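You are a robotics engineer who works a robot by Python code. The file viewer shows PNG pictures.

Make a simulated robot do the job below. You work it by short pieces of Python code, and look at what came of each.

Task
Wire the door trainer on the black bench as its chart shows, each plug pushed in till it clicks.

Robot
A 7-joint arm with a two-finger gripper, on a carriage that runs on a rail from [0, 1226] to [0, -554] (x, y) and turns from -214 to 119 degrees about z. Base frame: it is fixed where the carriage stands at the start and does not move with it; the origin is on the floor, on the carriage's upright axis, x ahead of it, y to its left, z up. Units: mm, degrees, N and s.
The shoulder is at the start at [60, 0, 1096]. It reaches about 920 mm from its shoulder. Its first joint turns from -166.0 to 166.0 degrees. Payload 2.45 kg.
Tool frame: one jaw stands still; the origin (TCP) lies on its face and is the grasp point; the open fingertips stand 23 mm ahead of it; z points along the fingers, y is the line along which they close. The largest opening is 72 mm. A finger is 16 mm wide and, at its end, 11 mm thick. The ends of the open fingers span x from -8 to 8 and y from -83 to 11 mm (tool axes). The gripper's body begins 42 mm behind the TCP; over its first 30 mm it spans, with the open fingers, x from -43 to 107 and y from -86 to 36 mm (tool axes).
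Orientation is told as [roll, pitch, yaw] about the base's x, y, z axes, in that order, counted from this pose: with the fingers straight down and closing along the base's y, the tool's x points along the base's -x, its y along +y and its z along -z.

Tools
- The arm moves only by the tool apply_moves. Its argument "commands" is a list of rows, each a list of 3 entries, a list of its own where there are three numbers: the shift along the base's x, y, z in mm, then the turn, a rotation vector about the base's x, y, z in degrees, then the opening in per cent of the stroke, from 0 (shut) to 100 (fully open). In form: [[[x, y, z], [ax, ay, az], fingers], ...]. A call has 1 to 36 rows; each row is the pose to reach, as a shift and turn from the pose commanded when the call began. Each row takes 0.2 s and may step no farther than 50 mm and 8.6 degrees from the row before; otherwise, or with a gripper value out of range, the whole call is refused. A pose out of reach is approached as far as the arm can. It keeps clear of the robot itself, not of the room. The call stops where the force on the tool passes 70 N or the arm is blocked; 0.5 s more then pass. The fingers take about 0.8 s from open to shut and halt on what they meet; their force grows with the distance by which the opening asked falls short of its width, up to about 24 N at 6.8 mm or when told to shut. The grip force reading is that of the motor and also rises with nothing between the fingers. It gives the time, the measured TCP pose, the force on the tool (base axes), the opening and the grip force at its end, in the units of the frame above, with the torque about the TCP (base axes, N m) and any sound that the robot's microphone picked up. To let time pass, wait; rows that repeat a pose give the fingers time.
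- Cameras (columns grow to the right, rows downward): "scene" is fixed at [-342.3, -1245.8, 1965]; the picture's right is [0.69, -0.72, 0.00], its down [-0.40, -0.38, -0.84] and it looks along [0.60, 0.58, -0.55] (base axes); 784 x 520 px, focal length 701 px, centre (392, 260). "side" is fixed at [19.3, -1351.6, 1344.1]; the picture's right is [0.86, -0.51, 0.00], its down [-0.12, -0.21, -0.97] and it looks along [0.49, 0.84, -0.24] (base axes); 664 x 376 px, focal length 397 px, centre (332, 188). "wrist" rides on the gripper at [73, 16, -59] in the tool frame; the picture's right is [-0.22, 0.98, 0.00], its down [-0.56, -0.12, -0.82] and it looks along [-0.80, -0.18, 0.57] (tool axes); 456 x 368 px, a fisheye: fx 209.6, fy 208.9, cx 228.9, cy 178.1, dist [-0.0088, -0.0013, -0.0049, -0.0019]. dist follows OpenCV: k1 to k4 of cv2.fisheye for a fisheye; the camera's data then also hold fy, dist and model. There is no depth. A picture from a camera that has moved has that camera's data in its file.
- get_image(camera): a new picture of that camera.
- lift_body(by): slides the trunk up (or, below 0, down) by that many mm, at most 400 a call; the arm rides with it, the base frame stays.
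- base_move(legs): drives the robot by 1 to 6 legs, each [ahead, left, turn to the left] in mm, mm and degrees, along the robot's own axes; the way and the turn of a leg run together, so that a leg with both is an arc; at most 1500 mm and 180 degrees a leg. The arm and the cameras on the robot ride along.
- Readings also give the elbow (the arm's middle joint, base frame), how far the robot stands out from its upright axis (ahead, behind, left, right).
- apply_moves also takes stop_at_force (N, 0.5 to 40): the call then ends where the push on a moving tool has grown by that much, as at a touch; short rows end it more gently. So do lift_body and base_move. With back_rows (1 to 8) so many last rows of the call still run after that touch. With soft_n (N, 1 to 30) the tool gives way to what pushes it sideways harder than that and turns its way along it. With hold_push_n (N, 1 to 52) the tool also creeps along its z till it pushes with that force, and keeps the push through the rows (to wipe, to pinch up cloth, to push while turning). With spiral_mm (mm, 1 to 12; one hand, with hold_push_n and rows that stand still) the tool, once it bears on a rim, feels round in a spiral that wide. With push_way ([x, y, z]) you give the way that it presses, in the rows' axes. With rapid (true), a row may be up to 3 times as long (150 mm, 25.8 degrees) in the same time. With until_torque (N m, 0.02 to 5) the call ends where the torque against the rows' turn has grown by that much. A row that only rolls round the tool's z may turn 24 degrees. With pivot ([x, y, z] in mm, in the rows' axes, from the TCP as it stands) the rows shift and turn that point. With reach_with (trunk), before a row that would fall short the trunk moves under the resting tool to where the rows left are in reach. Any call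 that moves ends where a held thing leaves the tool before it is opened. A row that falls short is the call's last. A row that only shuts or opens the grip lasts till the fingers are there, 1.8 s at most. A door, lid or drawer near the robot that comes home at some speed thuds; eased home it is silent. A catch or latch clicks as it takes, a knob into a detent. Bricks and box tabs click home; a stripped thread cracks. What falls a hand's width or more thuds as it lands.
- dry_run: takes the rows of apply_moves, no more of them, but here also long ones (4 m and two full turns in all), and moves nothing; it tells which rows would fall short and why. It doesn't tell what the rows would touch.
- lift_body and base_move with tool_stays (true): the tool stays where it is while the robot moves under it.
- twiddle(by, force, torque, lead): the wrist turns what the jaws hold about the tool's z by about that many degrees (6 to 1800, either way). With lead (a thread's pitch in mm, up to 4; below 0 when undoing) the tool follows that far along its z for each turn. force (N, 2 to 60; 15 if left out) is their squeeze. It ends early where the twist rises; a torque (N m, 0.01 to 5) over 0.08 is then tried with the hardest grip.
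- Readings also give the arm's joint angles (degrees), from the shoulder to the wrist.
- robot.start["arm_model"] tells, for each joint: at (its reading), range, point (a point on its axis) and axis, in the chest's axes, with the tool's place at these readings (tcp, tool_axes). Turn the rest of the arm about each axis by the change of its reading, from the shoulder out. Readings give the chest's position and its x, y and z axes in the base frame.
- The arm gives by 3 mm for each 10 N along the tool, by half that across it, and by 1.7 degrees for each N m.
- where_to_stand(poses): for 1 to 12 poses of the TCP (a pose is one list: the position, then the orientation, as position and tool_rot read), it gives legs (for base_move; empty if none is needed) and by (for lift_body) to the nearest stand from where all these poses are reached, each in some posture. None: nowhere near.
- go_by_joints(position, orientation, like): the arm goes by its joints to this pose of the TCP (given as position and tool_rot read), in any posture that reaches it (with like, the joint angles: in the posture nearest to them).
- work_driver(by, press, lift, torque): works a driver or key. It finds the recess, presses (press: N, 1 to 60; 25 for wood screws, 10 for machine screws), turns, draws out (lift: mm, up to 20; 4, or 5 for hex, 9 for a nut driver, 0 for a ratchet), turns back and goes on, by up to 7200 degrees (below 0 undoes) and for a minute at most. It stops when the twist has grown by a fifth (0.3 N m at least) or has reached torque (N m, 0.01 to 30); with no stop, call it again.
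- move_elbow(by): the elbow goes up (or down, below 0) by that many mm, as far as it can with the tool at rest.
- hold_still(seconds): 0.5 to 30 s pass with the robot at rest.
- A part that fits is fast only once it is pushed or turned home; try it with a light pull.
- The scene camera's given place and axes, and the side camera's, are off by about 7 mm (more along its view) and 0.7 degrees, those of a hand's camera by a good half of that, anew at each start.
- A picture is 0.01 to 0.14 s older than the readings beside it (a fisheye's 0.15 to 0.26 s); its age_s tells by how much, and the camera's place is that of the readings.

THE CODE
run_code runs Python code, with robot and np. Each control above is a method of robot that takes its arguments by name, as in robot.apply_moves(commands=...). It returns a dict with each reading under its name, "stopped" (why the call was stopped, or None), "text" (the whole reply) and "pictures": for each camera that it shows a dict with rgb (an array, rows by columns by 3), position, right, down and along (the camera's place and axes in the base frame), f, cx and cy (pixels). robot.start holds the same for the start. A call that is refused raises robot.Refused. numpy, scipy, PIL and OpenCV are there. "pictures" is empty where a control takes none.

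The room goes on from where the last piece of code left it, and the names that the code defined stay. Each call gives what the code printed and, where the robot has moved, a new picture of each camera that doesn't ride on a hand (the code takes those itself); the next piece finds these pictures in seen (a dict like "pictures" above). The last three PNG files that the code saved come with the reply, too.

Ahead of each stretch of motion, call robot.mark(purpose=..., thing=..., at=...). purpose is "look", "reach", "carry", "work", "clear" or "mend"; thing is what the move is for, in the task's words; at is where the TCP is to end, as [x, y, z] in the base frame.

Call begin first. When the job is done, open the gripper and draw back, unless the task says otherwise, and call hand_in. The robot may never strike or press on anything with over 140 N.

Request:
begin()

```text
The code runs in /workdir/runs/start0.
time_s: 0.0
position: [162.9, -283.5, 1420.3]
tool_rot: [0.0, 0.0, -0.1]
contact_force: [-1.1, -0.3, -0.1]
ft_torque: [0.0, 0.01, -0.01]
finger_gap: 71.9
gripper_force: 0.1
joint angles: [-0.4, -13.9, -52.3, 85.8, -57.3, 128.5, -99.6]
elbow: [-15.8, -30.5, 1493.4]
trunk travel left (down, up): [-579.0, 11.0]
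robot x, y, heading: [-1.4, -4.2, -0.0]
stands out: [223.0, 228.0, 1436.0, 764.0]
chest position: [0.4, -0.4, 1095.5]
chest axes: [[1.0, 0.0, 0.0], [0.0, 1.0, 0.0], [0.0, 0.0, 1.0]]
at 0 s; pictures: scene, side
```

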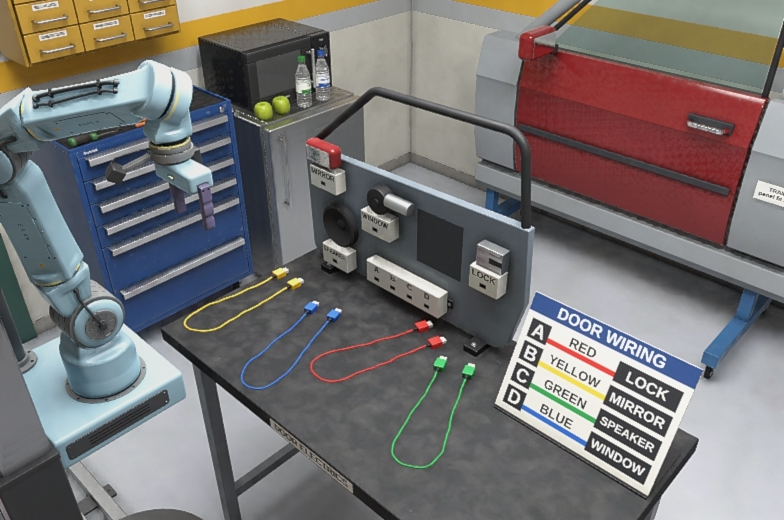

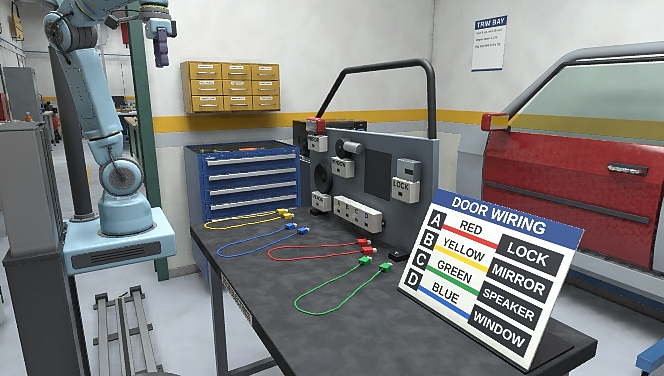

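```python
from PIL import Image
import cv2, json
S=robot.start
print(S.keys())
print(S['text'])
print(S['arm_model'])
for k,v in S['pictures'].items():
    print(k,{a:b for a,b in v.items() if a!='rgb'}, v['rgb'].shape)
def save(name,img,box=None,z=1,interp=cv2.INTER_CUBIC):
    if box is not None:
        x0,y0,x1,y1=box; img=img[y0:y1,x0:x1]
    img=cv2.resize(np.ascontiguousarray(img),None,fx=z,fy=z,interpolation=interp)
    Image.fromarray(img).save(name)
sc=S['pictures']['scene']; sd=S['pictures']['side']
save('a.png',sc['rgb'],(260,120,560,400),4)
save('b.png',sd['rgb'],(260,100,460,290),6)
w=robot.get_image(camera='wrist')
print(w['text'])
wp=w['pictures']['wrist']
print({a:b for a,b in wp.items() if a!='rgb'})
save('c.png',wp['rgb'],None,2)
```

```text
dict_keys(['stopped', 'text', 'time_s', 'position', 'tool_rot', 'contact_force', 'ft_torque', 'finger_gap', 'gripper_force', 'joint angles', 'elbow', 'trunk travel left (down, up)', 'robot x, y, heading', 'stands out', 'chest position', 'chest axes', 'pictures', 'arm_model'])
time_s: 0.0
position: [162.9, -283.5, 1420.3]
tool_rot: [0.0, 0.0, -0.1]
contact_force: [-1.1, -0.3, -0.1]
ft_torque: [0.0, 0.01, -0.01]
finger_gap: 71.9
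gripper_force: 0.1
joint angles: [-0.4, -13.9, -52.3, 85.8, -57.3, 128.5, -99.6]
elbow: [-15.8, -30.5, 1493.4]
trunk travel left (down, up): [-579.0, 11.0]
robot x, y, heading: [-1.4, -4.2, -0.0]
stands out: [223.0, 228.0, 1436.0, 764.0]
chest position: [0.4, -0.4, 1095.5]
chest axes: [[1.0, 0.0, 0.0], [0.0, 1.0, 0.0], [0.0, 0.0, 1.0]]
{'at': [-0.42, -13.9, -52.32, 85.83, -57.27, 128.53, -99.59], 'range': [[-164.0, 164.0], [-84.0, 118.0], [-147.0, 147.0], [2.0, 147.0], [-164.0, 164.0], [-164.0, 164.0], [-172.0, 172.0]], 'point': [[60.0, 0.0, -168.4], [60.0, 0.0, 0.0], [30.8, -0.2, 118.2], [-14.6, -30.8, 399.6], [34.8, -110.1, 458.8], [162.6, -283.2, 506.6], [162.6, -283.2, 436.6]], 'axis': [[0.0, 0.0, -1.0], [-0.0073, 1.0, 0.0], [-0.2402, -0.0017, 0.9707], [0.7638, 0.6168, 0.1901], [0.58, -0.7851, 0.2171], [0.854, -0.1444, -0.4999], [0.0003, -0.0001, -1.0]], 'slides': [False, False, False, False, False, False, False], 'tcp': [162.7, -283.2, 325.0], 'tool_axes': [[-1.0, 0.0002, -0.0003], [0.0002, 1.0, -0.0001], [0.0003, -0.0001, -1.0]]}
scene {'position': array([ -342.3, -1245.8,  1965. ]), 'right': array([ 0.6946, -0.7194,  0.    ]), 'down': array([-0.395 , -0.3813, -0.8358]), 'along': array([ 0.6013,  0.5805, -0.549 ]), 'f': 700.6, 'cx': 392.0, 'cy': 260.0, 'age_s': 0.102} (520, 784, 3)
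wrist {'position': array([  89.8, -266.9, 1480. ]), 'right': array([ 2.181e-01,  9.759e-01, -5.000e-04]), 'down': array([ 0.5603, -0.1247,  0.8189]), 'along': array([ 0.7991, -0.1788, -0.5741]), 'f': 209.6, 'cx': 228.9, 'cy': 178.1, 'fy': 208.9, 'dist': array([-0.0088, -0.0013, -0.0049, -0.0019]), 'model': 'fisheye', 'age_s': 0.215} (368, 456, 3)
side {'position': array([   19.3, -1351.6,  1344.1]), 'right': array([ 0.862 , -0.5069,  0.    ]), 'down': array([-0.1216, -0.2067, -0.9708]), 'along': array([ 0.4922,  0.8368, -0.2398]), 'f': 397.3, 'cx': 332.0, 'cy': 188.0, 'age_s': 0.11} (376, 664, 3)
taken
{'position': array([  89.8, -266.9, 1480. ]), 'right': array([ 2.181e-01,  9.759e-01, -5.000e-04]), 'down': array([ 0.5603, -0.1247,  0.8189]), 'along': array([ 0.7991, -0.1788, -0.5741]), 'f': 209.6, 'cx': 228.9, 'cy': 178.1, 'fy': 208.9, 'dist': array([-0.0088, -0.0013, -0.0049, -0.0019]), 'model': 'fisheye', 'age_s': 0.215}
at 0 s; pictures: a.png, b.png, c.png
```

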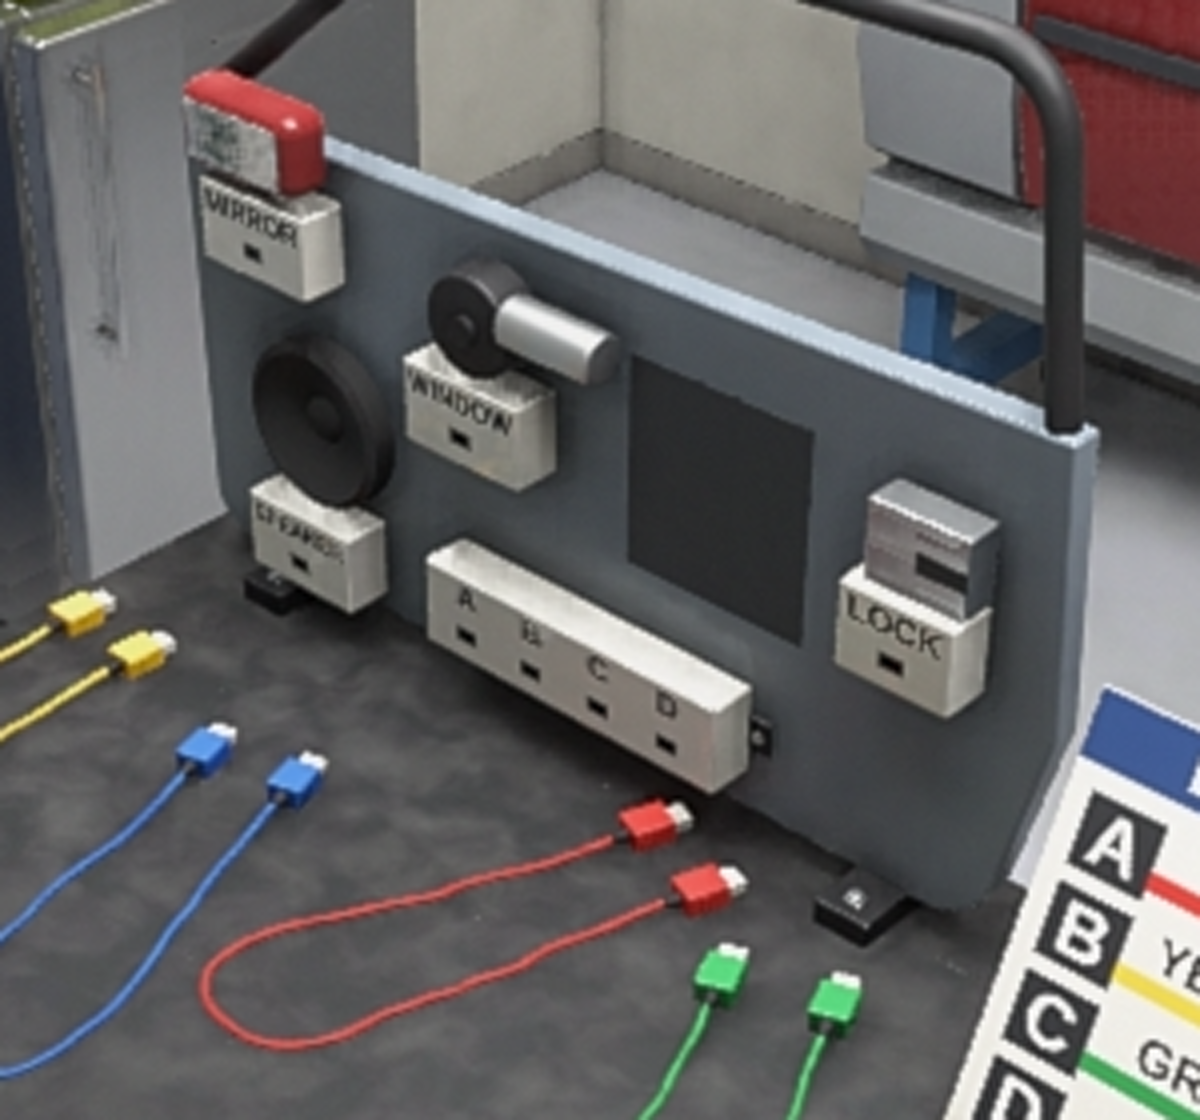

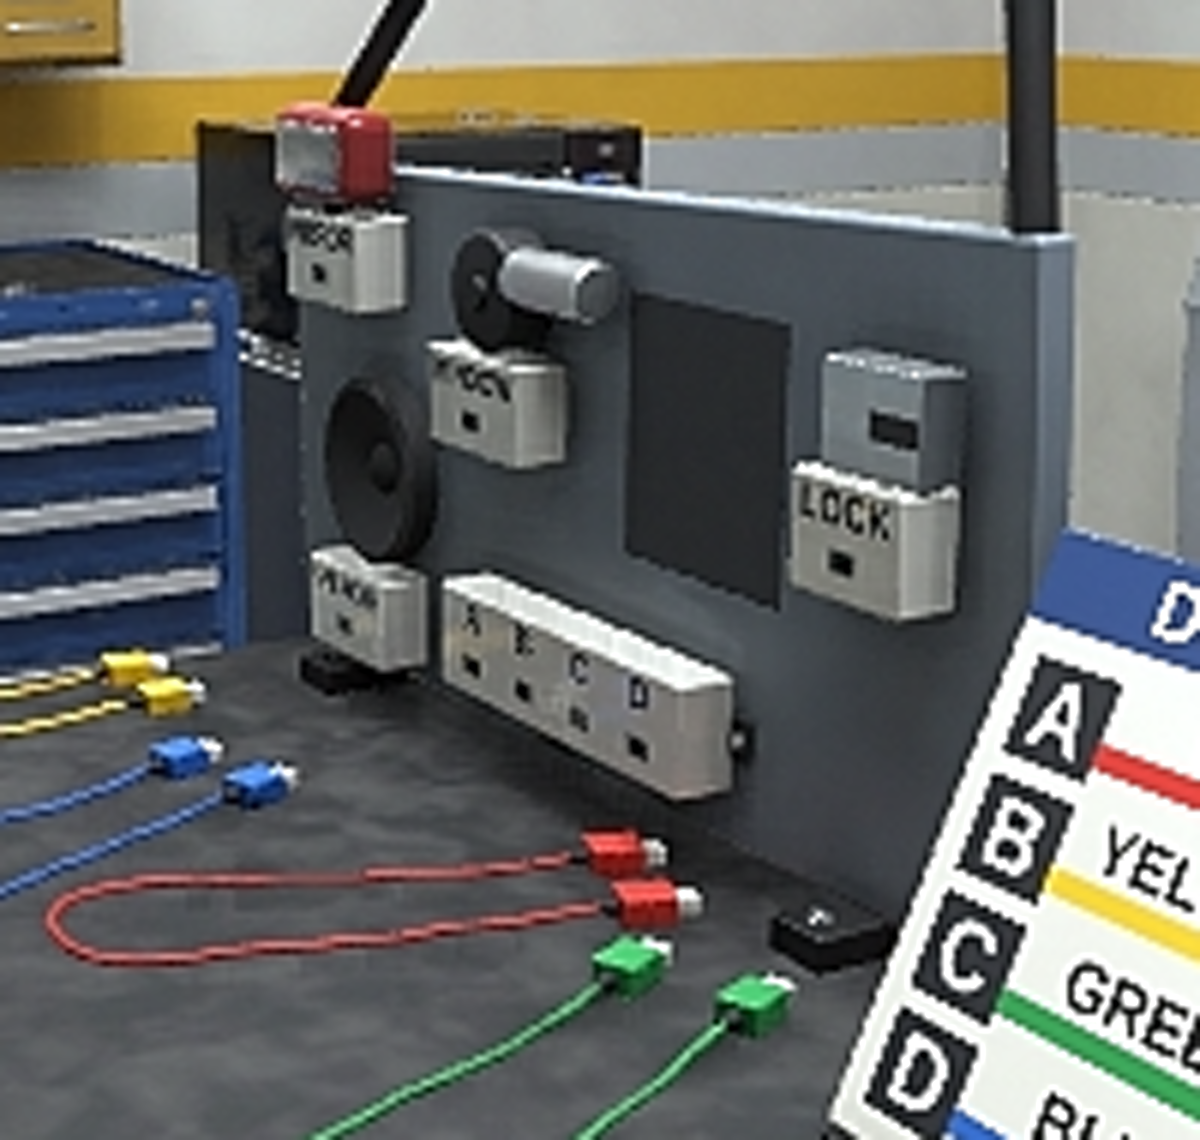

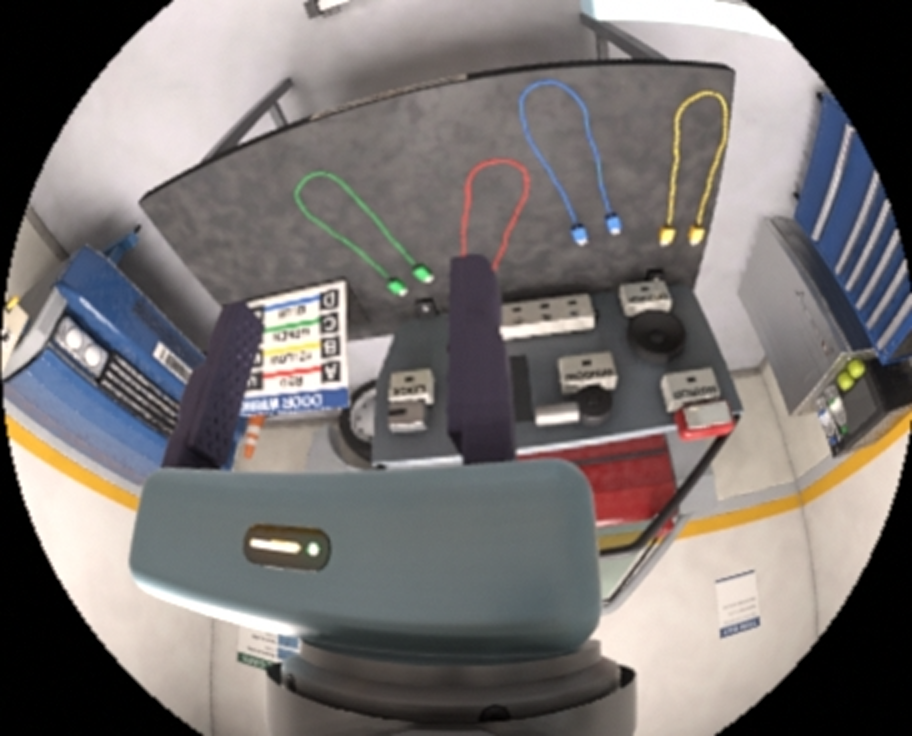

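```python
from scipy.spatial.transform import Rotation as Rot
from scipy.optimize import least_squares
def grab(cam,n=4):
    ps=[robot.get_image(camera=cam)['pictures'][cam] for i in range(n)]
    p=dict(ps[-1]); p['rgb']=np.clip(np.mean([q['rgb'].astype(float) for q in ps],0)+.5,0,255).astype(np.uint8)
    return p
def camR(p): return np.array([p['right'],p['down'],p['along']],float)
def ray(p,uv):
    u,v=uv
    if 'dist' in p:
        x=(u-p['cx'])/p['f']; y=(v-p['cy'])/p['fy']; td=np.hypot(x,y); k=p['dist']; t=td
        for i in range(20):
            t=td/(1+k[0]*t**2+k[1]*t**4+k[2]*t**6+k[3]*t**8)
        s=np.sin(t)/max(td,1e-9); d=np.array([x*s,y*s,np.cos(t)])
    else:
        d=np.array([(u-p['cx'])/p['f'],(v-p['cy'])/p['f'],1.]); d/=np.linalg.norm(d)
    return camR(p).T@d
def proj(p,X):
    X=np.atleast_2d(np.array(X,float)); c=(X-p['position'])@camR(p).T
    if 'dist' in p:
        r=np.hypot(c[:,0],c[:,1]); t=np.arctan2(r,c[:,2]); k=p['dist']
        td=t*(1+k[0]*t**2+k[1]*t**4+k[2]*t**6+k[3]*t**8); s=td/np.maximum(r,1e-9)
        o=np.c_[c[:,0]*s*p['f']+p['cx'],c[:,1]*s*p['fy']+p['cy']]
    else: o=np.c_[c[:,0]/c[:,2]*p['f']+p['cx'],c[:,1]/c[:,2]*p['f']+p['cy']]
    return o if len(o)>1 else o[0]
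def tri(obs):
    A=np.zeros((3,3)); b=np.zeros(3)
    for p,uv in obs:
        d=ray(p,uv); M=np.eye(3)-np.outer(d,d); A+=M; b+=M@p['position']
    X=np.linalg.solve(A,b)
    return X,[np.round(proj(p,X)-uv,1) for p,uv in obs]
def onz(p,uv,z):
    d=ray(p,uv); return p['position']+d*(z-p['position'][2])/d[2]
def crop(name,p,box,z,grid=10,pts=None):
    x0,y0,x1,y1=box
    img=cv2.resize(np.ascontiguousarray(p['rgb'][y0:y1,x0:x1]),None,fx=z,fy=z,interpolation=cv2.INTER_CUBIC)
    if grid:
        for x in range((x0//grid+1)*grid,x1,grid):
            X=int((x-x0+.5)*z); cv2.line(img,(X,0),(X,8),(255,255,0),1); cv2.putText(img,str(x),(X-12,20),0,.35,(255,255,0),1)
        for y in range((y0//grid+1)*grid,y1,grid):
            Y=int((y-y0+.5)*z); cv2.line(img,(0,Y),(8,Y),(255,255,0),1); cv2.putText(img,str(y),(10,Y+4),0,.35,(255,255,0),1)
    if pts is not None:
        for u,v in np.atleast_2d(pts):
            cv2.circle(img,(int((u-x0+.5)*z),int((v-y0+.5)*z)),2,(255,0,255),-1)
    Image.fromarray(img).save(name)
sc=grab('scene',6); sd=grab('side',6); w0=grab('wrist',6)
crop('a.png',w0,(170,90,380,230),6)
crop('b.png',sc,(260,250,490,390),5)
crop('c.png',sc,(520,280,720,500),4)
```

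```text
at 0 s; pictures: a.png, b.png, c.png
```

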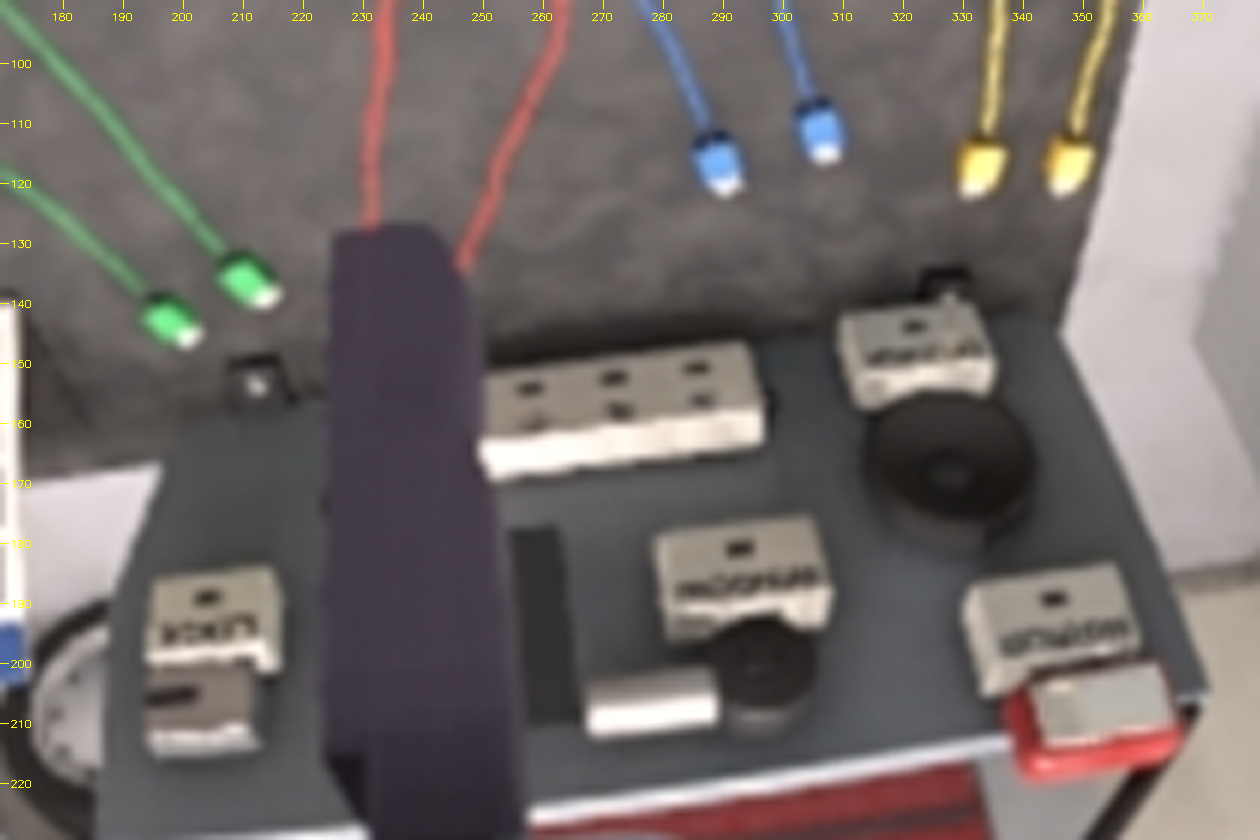

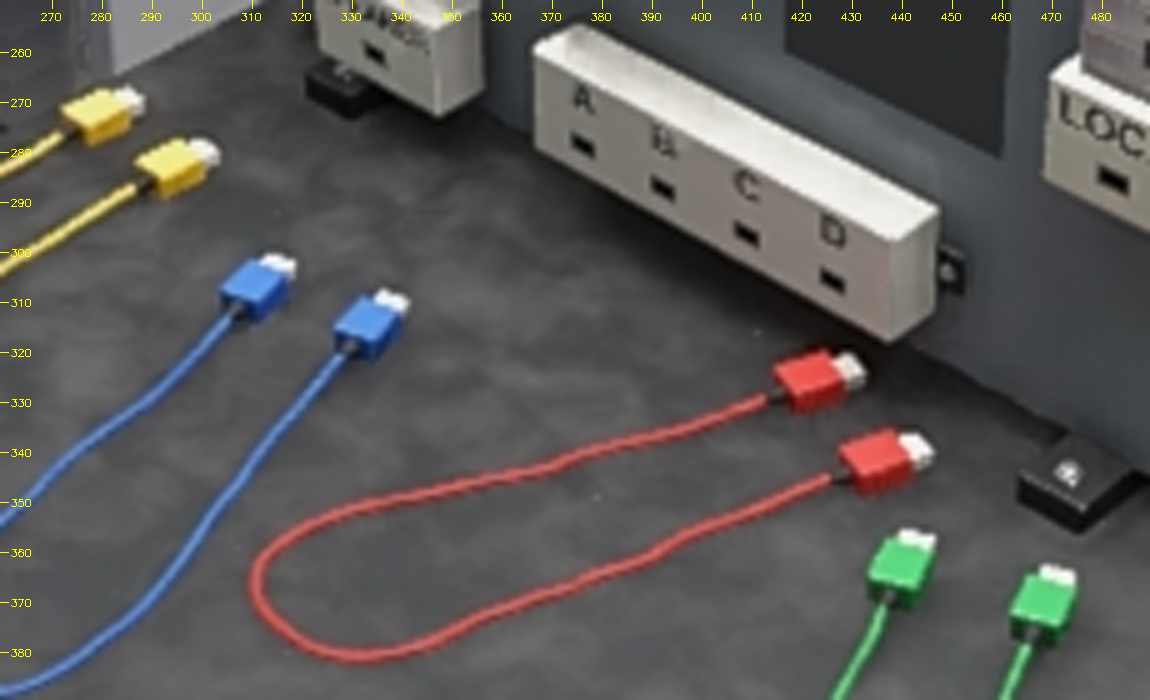

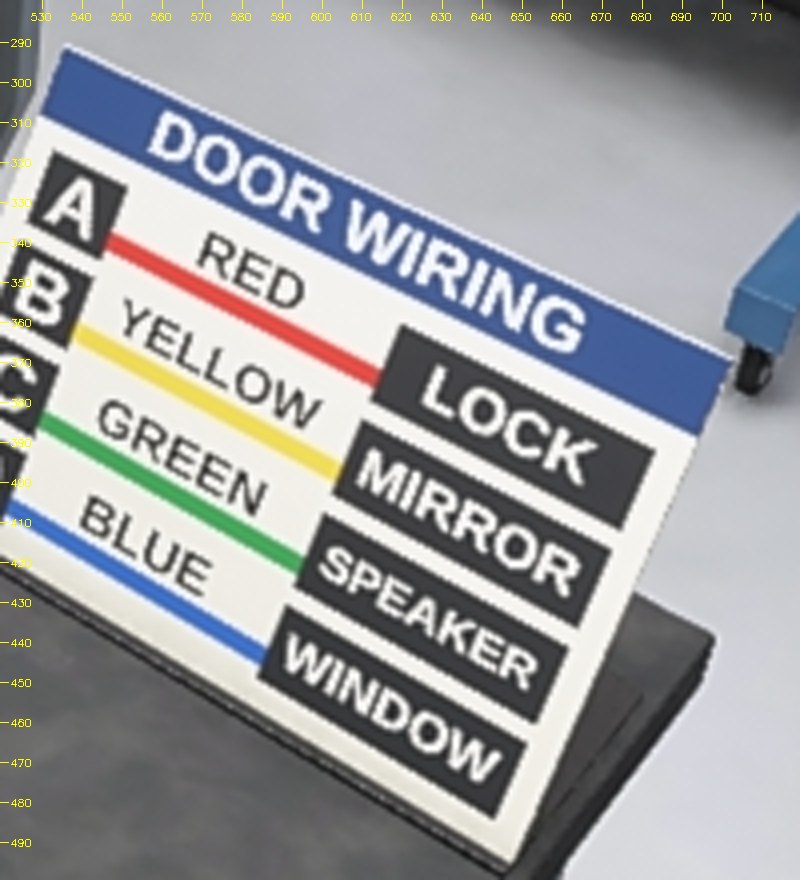

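```python
def darkc(p,uv,r=3,ry=None):
    ry=ry or r
    u,v=uv
    for it in range(3):
        x0,y0=int(round(u))-r,int(round(v))-ry
        g=p['rgb'][y0:y0+2*ry+1,x0:x0+2*r+1].astype(float).mean(2)
        bg=np.percentile(g,75); w=np.clip(bg-g-0.15*(bg-g.min()),0,None)
        yy,xx=np.mgrid[y0:y0+2*ry+1,x0:x0+2*r+1]
        u,v=(w*xx).sum()/w.sum(),(w*yy).sum()/w.sum()
    return np.array([u,v])
a=lambda x,y:(260+x/4-.5,120+y/4-.5)
b=lambda x,y:(260+x/6-.5,100+y/6-.5)
c=lambda x,y:(170+x/6-.5,90+y/6-.5)
F={'MIRROR':(a(253,252),b(319,273),c(1054,598)),'WINDOW':(a(460,437),b(470,420),c(740,547)),'SPEAKER':(a(299,562),b(345,624),c(915,326)),
'LOCK':(a(890,662),b(841,563),c(208,597)),'A':(a(466,634),b(471,666),c(697,367)),'B':(a(530,670),b(522,691),c(614,377)),'C':(a(597,706),b(578,718),c(530,388)),'D':(a(666,743),b(637,746),None)}
OBS={}
for k,(u1,u2,u3) in F.items():
    o=[('sc',darkc(sc,u1,4)),('sd',darkc(sd,u2,3))]
    if u3: o.append(('w0',darkc(w0,u3,3,2)))
    OBS[k]=o
def colc(p,uv,col,r=9):
    u,v=uv; x0,y0=int(u)-r,int(v)-r
    im=p['rgb'][y0:y0+2*r+1,x0:x0+2*r+1]
    h=cv2.cvtColor(np.ascontiguousarray(im),cv2.COLOR_RGB2HSV).astype(int)
    hc={'r':0,'y':25,'g':68,'b':108}[col]; dh=np.abs((h[...,0]-hc+90)%180-90)
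    m=((dh<14)&(h[...,1]>80)&(h[...,2]>70)).astype(np.uint8)
    m=cv2.morphologyEx(m,cv2.MORPH_OPEN,np.ones((4,4),np.uint8))
    n,l=cv2.connectedComponents(m); m=l==l[r,r]
    yy,xx=np.nonzero(m); return np.array([xx.mean()+x0,yy.mean()+y0])
G={'y1':(a(80,612),b(130,667),c(1068,165)),'y2':(a(137,655),b(163,695),c(980,167)),'b1':(a(203,752),b(180,757),c(820,128)),'b2':(a(295,783),b(253,785),c(717,162)),
'r1':(a(650,825),b(613,853),None),'r2':(a(702,890),b(645,903),None),'g1':(a(720,976),b(627,965),c(243,277)),'g2':(a(835,1005),b(752,1005),c(170,320))}
for k,(u1,u2,u3) in G.items():
    o=[('sc',np.array(u1)),('sd',np.array(u2))]
    if u3:o.append(('w0',np.array(u3)))
    OBS[k]=o
CAM={'sc':sc,'sd':sd,'w0':w0}
for k,o in OBS.items():
    X,r=tri([(CAM[n],uv) for n,uv in o]); print(k,X.round(1),r)
```

```text
MIRROR [ 721.1   11.5 1135. ] [array([ 5.6, -1.8]), array([-2.9,  0.5]), array([ 0.7, -0.9])]
WINDOW [ 724.6 -172.5 1069. ] [array([ 5.2, -1.9]), array([-2.9,  0.5]), array([ 0.5, -0.8])]
SPEAKER [720.7 -16.9 904.6] [array([ 6. , -3.5]), array([-2.8,  0.4]), array([ 0.3, -2.1])]
LOCK [ 729.  -506.  1056.7] [array([ 4.3, -1.6]), array([-3.1,  0.9]), array([ 0.2, -0.3])]
A [ 725.2 -174.2  918.7] [array([ 5.2, -2.4]), array([-2.7,  0.3]), array([ 0.4, -1.4])]
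B [ 726.  -231.3  918.8] [array([ 4.8, -2. ]), array([-2.6,  0.4]), array([ 0.4, -1.1])]
C [ 727.4 -288.4  917.9] [array([ 4.9, -2.3]), array([-2.8,  0.6]), array([ 0.3, -1. ])]
D [ 734.6 -336.   910.3] [array([ 3.6, -2.5]), array([-2.8,  1.6])]
y1 [622.  101.7 862.3] [array([ 5.8, -2.9]), array([-2.2,  0.3]), array([ 0.6, -2.2])]
y2 [616.7  33.5 862.3] [array([ 5.7, -3.2]), array([-2.1,  0.2]), array([ 0.4, -2.4])]
b1 [576.8 -80.2 859.7] [array([ 5.4, -3.1]), array([-2.3,  0.5]), array([ 0.4, -2. ])]
b2 [ 594.5 -148.1  860.3] [array([ 4.9, -3. ]), array([-1.9,  0.3]), array([ 0.3, -2.1])]
r1 [ 723.2 -333.3  851.4] [array([ 2.9, -2.1]), array([-2.3,  1.3])]
r2 [ 698.7 -398.4  850.6] [array([ 3. , -2.1]), array([-2.4,  1.4])]
g1 [ 639.5 -467.1  859.2] [array([ 4.2, -1.8]), array([-2.5,  0.3]), array([ 0.3, -0.9])]
g2 [ 668.4 -529.7  857.1] [array([ 4. , -1.8]), array([-2.3,  0.2]), array([ 0.2, -1. ])]
at 0 s; pictures: none, as the robot has not moved
```

```python
def adj(p,d):
    q=dict(p); R=Rot.from_rotvec(np.radians(d[3:6])).as_matrix()
    q['position']=p['position']+d[:3]
    for k in('right','down','along'): q[k]=R@p[k]
    return q
for p in (sc,sd): p['cx']=p['rgb'].shape[1]/2-.5; p['cy']=p['rgb'].shape[0]/2-.5
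# more common points
ex={'boltR':(a(854,897),b(819,916),c(257,384)),
    'spk':(a(320,418),b(382,465),c(950,472)),
    'lockTL':(a(838,579),b(792,467),None),'stripBR':(a(711,795),b(679,800),None),
    'stripTL':(a(427,556),b(443,582),c(763,420))}
for k in ['boltR','lockTL','stripBR']:
    u=ex[k]; OBS[k]=[(n,np.array(x)) for n,x in zip(('sc','sd','w0'),u) if x is not None]
names=list(OBS); X0=np.array([tri([(CAM[n],uv) for n,uv in OBS[k]])[0] for k in names])
socks=['MIRROR','WINDOW','SPEAKER','LOCK','A','B','C','D']; plugs=list(G)
def res(v):
    cs={n:adj(CAM[n],v[6*i:6*i+6]) for i,n in enumerate(('sc','sd','w0'))}
    X=dict(zip(names,v[18:].reshape(-1,3))); r=[]
    for i,(sp,sr) in enumerate(((6,.5),(6,.5),(3,.3))): r+=list(v[6*i:6*i+3]/sp)+list(v[6*i+3:6*i+6]/sr)
    for k in names:
        for n,uv in OBS[k]: r+=list((proj(cs[n],X[k])-uv)/(0.3 if k in socks else 0.6))
    z=np.array([X[k][2] for k in plugs]); r+=list((z-z.mean())/.3)
    z=np.array([X[k][2] for k in 'ABCD']); r+=list((z-z.mean())/.2)
    P=np.array([X[k] for k in socks]); A=np.c_[np.ones(8),P[:,1]]; r+=list((P[:,0]-A@np.linalg.lstsq(A,P[:,0],rcond=None)[0])/.5)
    return np.array(r)
s=least_squares(res,np.r_[np.zeros(18),X0.ravel()])
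print(s.cost,s.x[:18].reshape(3,6).round(2))
XX=dict(zip(names,s.x[18:].reshape(-1,3)))
CA={n:adj(CAM[n],s.x[6*i:6*i+6]) for i,n in enumerate(('sc','sd','w0'))}
for k in names: print(k,XX[k].round(1),[(proj(CA[n],XX[k])-uv).round(1) for n,uv in OBS[k]])
crop('a.png',sc,(400,310,490,390),12,5)
crop('b.png',sd,(345,230,405,280),18,5)
crop('c.png',sc,(295,125,425,280),7,10)
```

```text
19.155252178579342 [[-2.64  0.17 -4.43  0.29 -0.29 -0.98]
 [ 3.16 -0.73 -3.75 -0.09  0.05 -0.05]
 [-0.13  0.14  2.04 -0.05  0.03  0.34]]
MIRROR [ 746.6   22.3 1125.6] [array([-0.3,  0.2]), array([-0.1, -0.1]), array([-0.2,  0.3])]
WINDOW [ 746.2 -168.2 1060.2] [array([-0.1,  0.2]), array([-0.1, -0.1]), array([-0. ,  0.2])]
SPEAKER [746.1  -6.1 889.5] [array([ 0.4, -0.7]), array([-0. ,  0.5]), array([ 0.1, -0.6])]
LOCK [ 745.3 -508.9 1050. ] [array([-0. , -0.1]), array([0.1, 0.2]), array([0. , 0.1])]
A [ 745.9 -170.5  908.4] [array([ 0.1, -0.1]), array([-0. , -0.2]), array([ 0., -0.])]
B [ 746.  -228.7  908.4] [array([-0.1,  0.3]), array([ 0.1, -0.1]), array([0.1, 0.1])]
C [ 745.9 -287.5  908.4] [array([ 0.1, -0.1]), array([-0.2,  0.1]), array([-0.1,  0. ])]
D [ 745.8 -345.3  908.4] [array([0., 0.]), array([-0.1,  0.1])]
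y1 [643.6 112.  849.8] [array([-0.1,  0.2]), array([ 0.1, -0.3]), array([-0.1,  0.1])]
y2 [637.4  42.1 849.8] [array([-0. , -0.1]), array([ 0.2, -0.2]), array([-0.1, -0.3])]
b1 [594.1 -76.  849.8] [array([ 0., -0.]), array([-0.1, -0.2]), array([-0.1,  0.1])]
b2 [ 612.1 -144.8  849.8] [array([-0.2,  0. ]), array([ 0.4, -0.2]), array([-0.1, -0.3])]
r1 [ 735.2 -342.6  849.9] [array([-0.4,  0.3]), array([ 0.5, -0.2])]
r2 [ 708.9 -408.5  849.8] [array([-0.2,  0.2]), array([ 0.3, -0.2])]
g1 [ 655.  -468.3  849.9] [array([0. , 0.4]), array([0.2, 0. ]), array([ 0.5, -0. ])]
g2 [ 681.9 -533.1  849.8] [array([-0.1,  0.1]), array([ 0.3, -0.4]), array([-0.1, -0.3])]
boltR [ 757.4 -488.4  860.2] [array([-0.1,  0.1]), array([-0.1,  0.2]), array([0. , 0.6])]
lockTL [ 745.2 -468.8 1089.8] [array([ 0.1, -0.1]), array([-0.1,  0.1])]
stripBR [ 745.5 -384.2  891.1] [array([ 0.1, -0.1]), array([-0.2,  0.1])]
at 0 s; pictures: a.png, b.png, c.png
```

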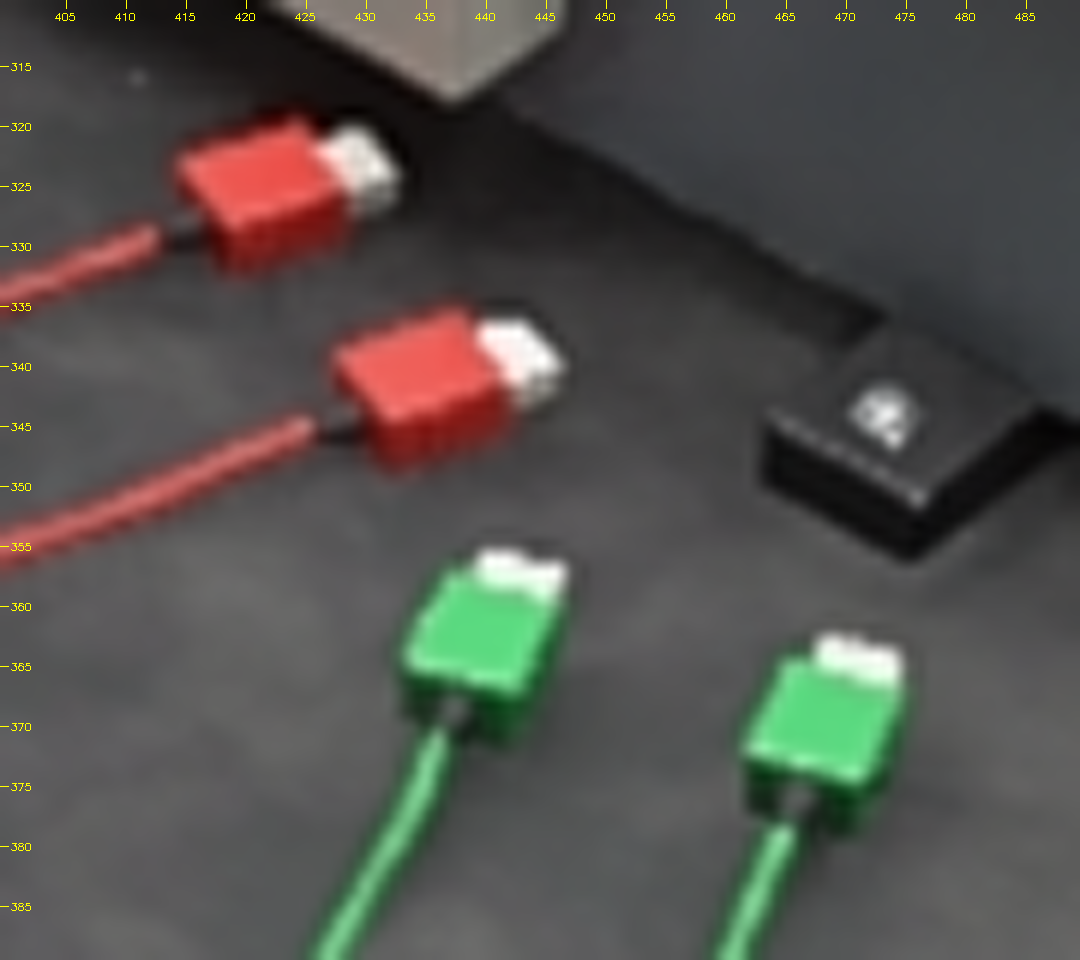

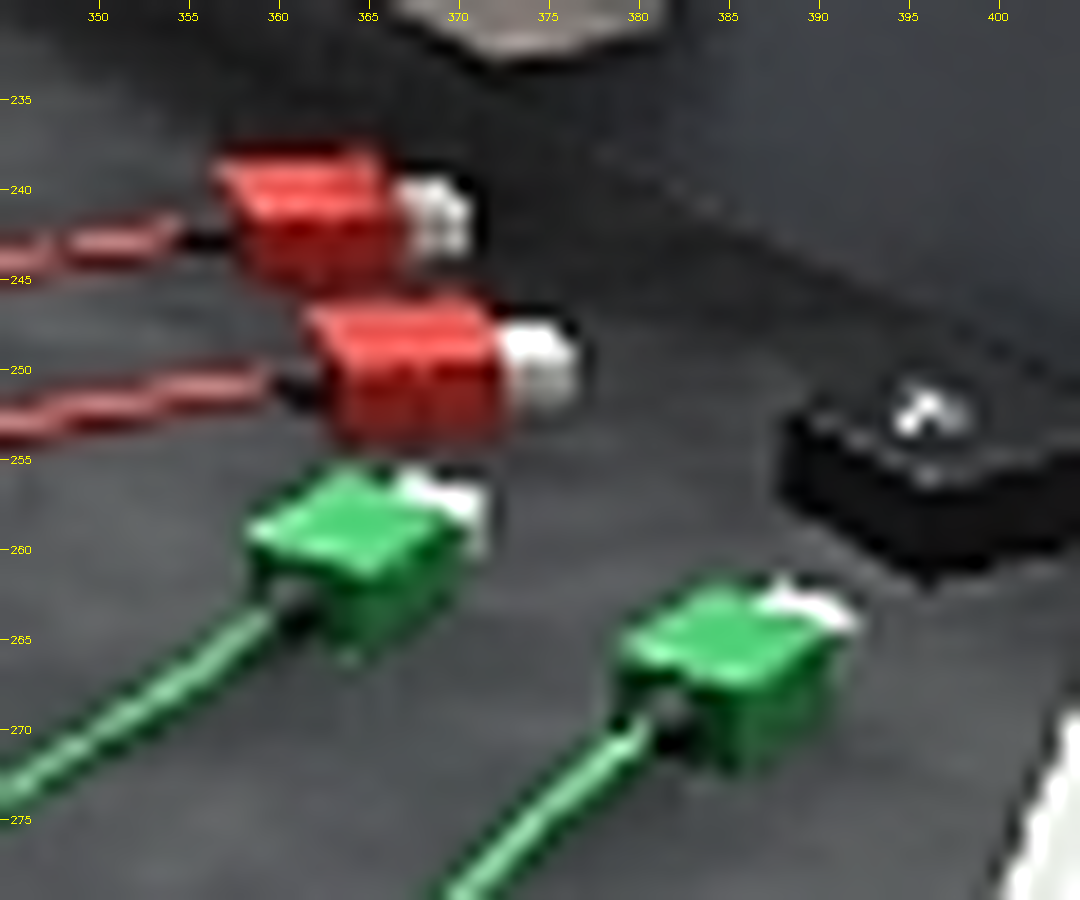

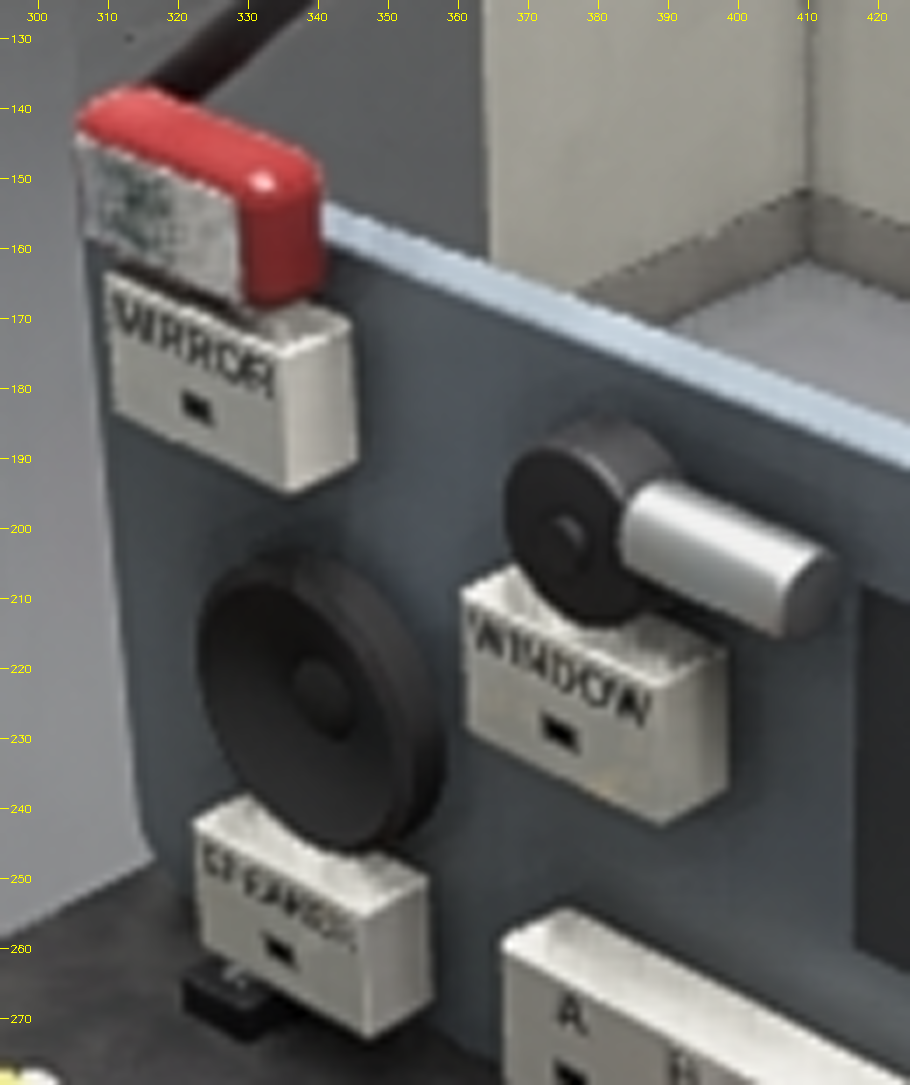

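```python
def toolR(rpy):
    return Rot.from_euler('xyz',rpy,degrees=True).as_matrix()@np.diag([-1.,1,-1])
T0=np.array(S['position']); R0=toolR(S['tool_rot'])
pts=np.array([[x,y,z] for x in(-8,8) for y in(0,11,-72,-83) for z in (23,)]+[[x,y,z] for x in(-43,107) for y in(-86,36) for z in(-42,-72)],float)
W=T0+pts@R0.T
crop('a.png',CA['sc'],(90,50,250,240),6,10,proj(CA['sc'],W))
crop('b.png',CA['sd'],(90,0,200,80),10,10,proj(CA['sd'],W))
crop('c.png',w0,(0,0,456,368),2,0,proj(w0,W))
for k in ['y1','y2','b1','b2','r1','r2','g1','g2']: pass
# chart, bench corners
for nm,u1,u2 in [('chartTL',(535,291),(437,188)),('chartTR',(702,369),(584,228)),('chartBL',(494,406),(398,289)),('chartBR',(647,497),(527,371)),('benchFL',(162,329),(189,226)),('benchBR',(698,439),(598,342)),('doorTR',(534,227),(439,139))]:
    X,r=tri([(CA['sc'],np.array(u1)),(CA['sd'],np.array(u2))]); print(nm,X.round(0),r)
```

```text
chartTL [ 756. -639. 1093.] [array([ 0.5, -0.2]), array([-0.3,  0.2])]
chartTR [  749. -1003.  1098.] [array([ 1.1, -0.3]), array([-1.1,  0.3])]
chartBL [ 639. -641.  841.] [array([ 0.4, -0.2]), array([-0.3,  0.1])]
chartBR [  633. -1004.   850.] [array([ 0.5, -0.2]), array([-0.5,  0.1])]
benchFL [281. 140. 840.] [array([-0.3,  0.8]), array([ 0.4, -0.5])]
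benchBR [  865. -1010.   830.] [array([ 0.4, -0.2]), array([-0.4,  0.1])]
doorTR [ 803. -589. 1210.] [array([ 0.2, -0.1]), array([-0.1,  0.1])]
at 0 s; pictures: a.png, b.png, c.png
```

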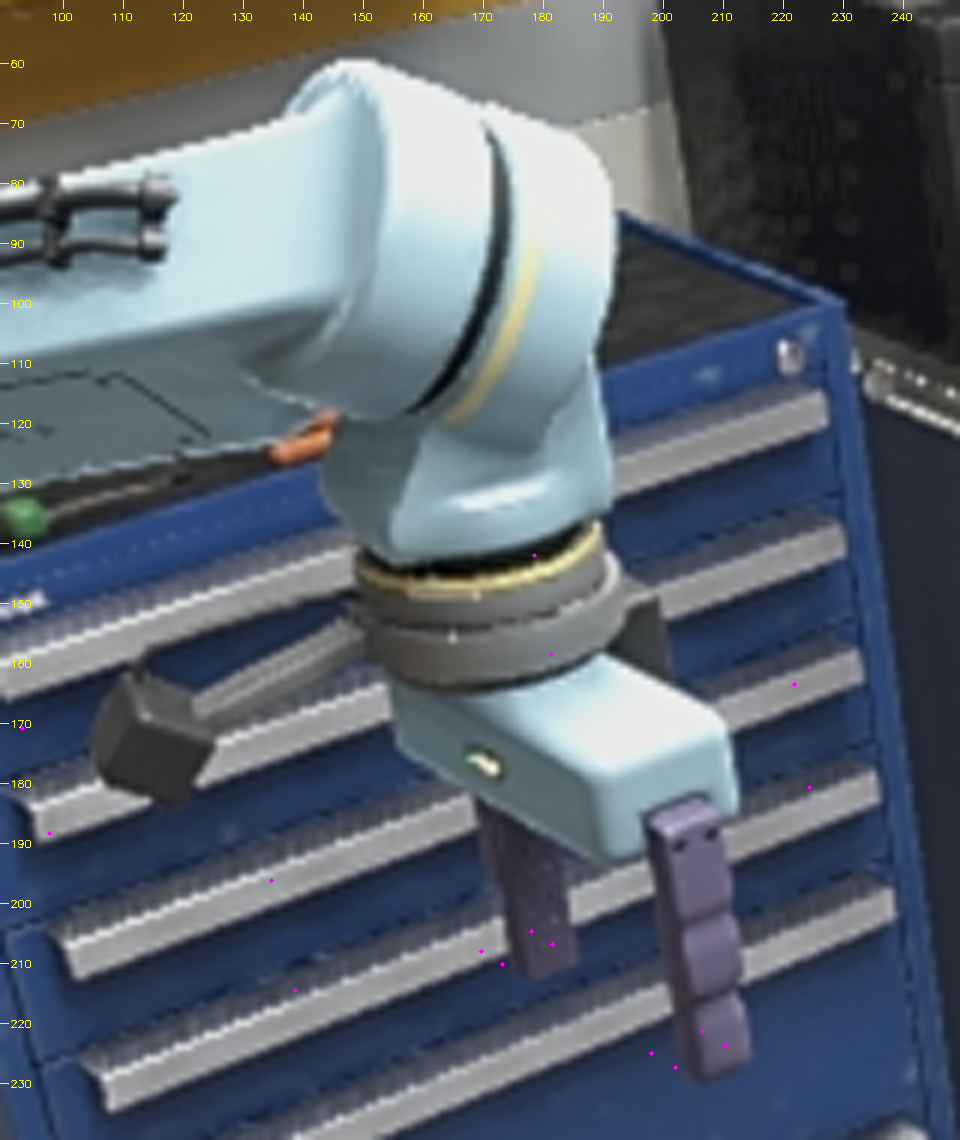

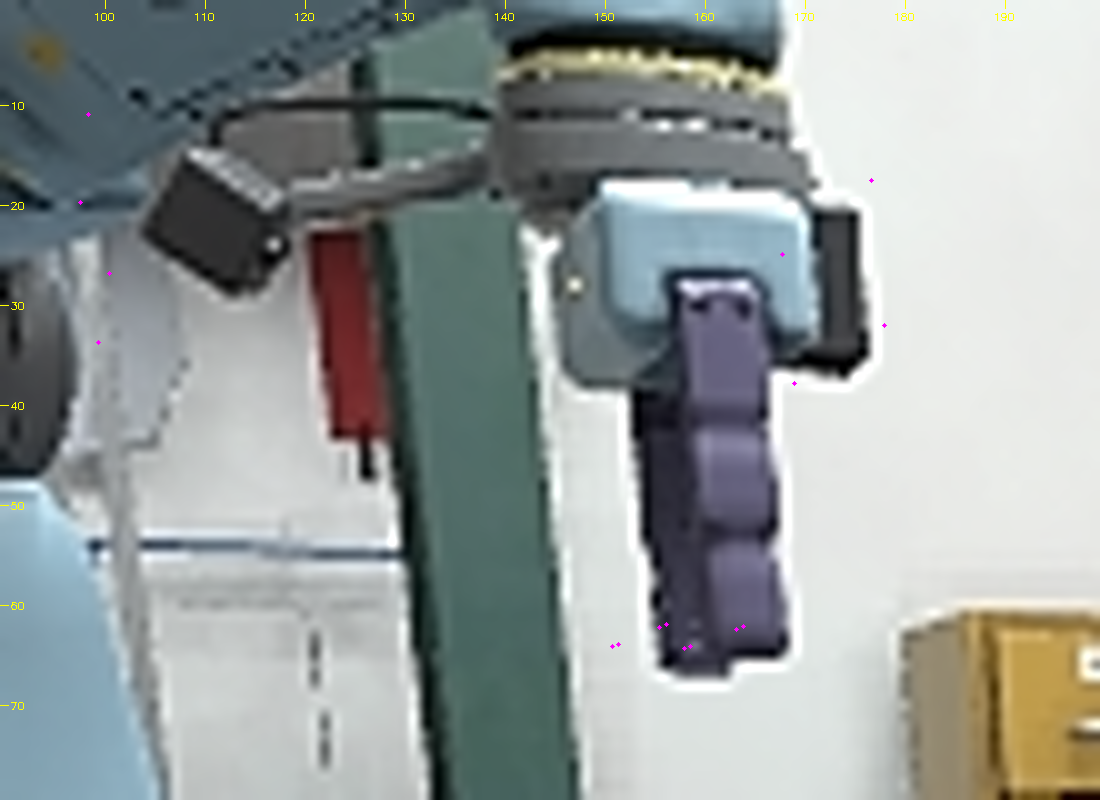

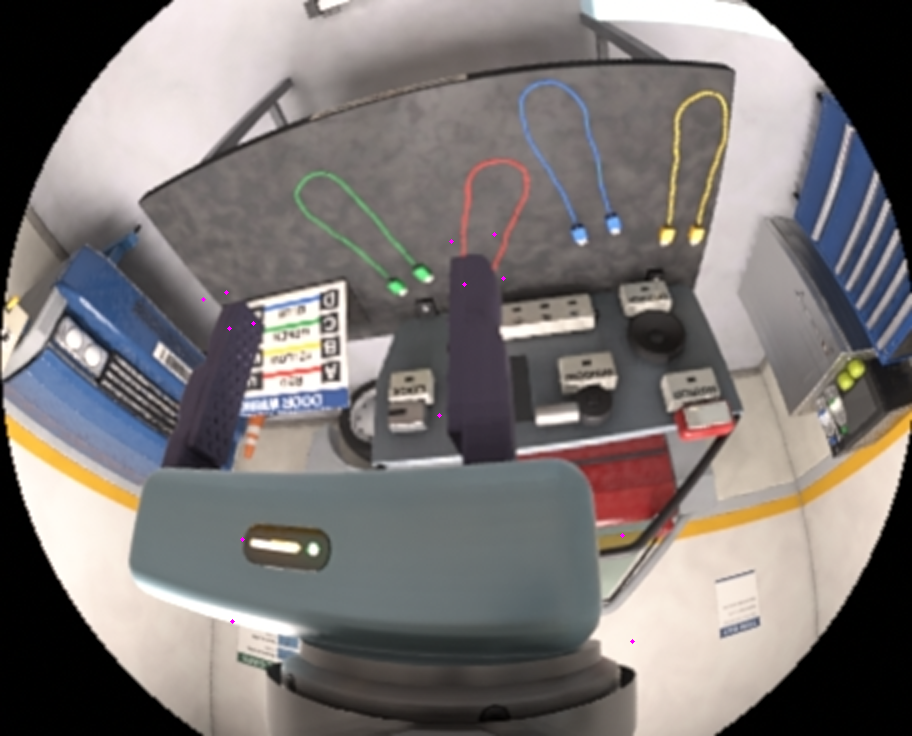

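```python
crop('a.png',w0,(80,110,280,250),6,10,proj(w0,W))
crop('b.png',sc,(265,260,350,328),13,5)
# top-face corners of plugs in the scene picture
f12=lambda x,y:(400+x/12-.5,310+y/12-.5)
tops={'r1':[f12(176,162),f12(302,118),f12(352,185),f12(226,228)],
      'r2':[f12(332,352),f12(462,310),f12(514,377),f12(386,420)],
      'g1':[f12(402,672),f12(446,571),f12(565,597),f12(524,697)],
      'g2':[f12(742,759),f12(786,657),f12(905,683),f12(863,786)]}
for k,c4 in tops.items():
    P=np.array([onz(CA['sc'],u,857) for u in c4])[:,:2]
    ax=(P[1]-P[0]+P[2]-P[3])/2; ay=(P[0]-P[3]+P[1]-P[2])/2
    print(k,P.mean(0).round(1),np.linalg.norm(ax).round(1),np.linalg.norm(ay).round(1),np.degrees(np.arctan2(ax[1],ax[0])).round(1),(np.degrees(np.arctan2(ay[1],ay[0]))-90).round(1))
```

```text
r1 [ 734.5 -342.7] 31.0 24.7 -18.4 -23.7
r2 [ 708.9 -408.2] 30.4 23.8 -20.4 -22.8
g1 [ 653.5 -470.4] 31.4 24.5 24.2 25.1
g2 [ 679. -535.] 31.5 23.9 22.4 24.4
at 0 s; pictures: a.png, b.png
```

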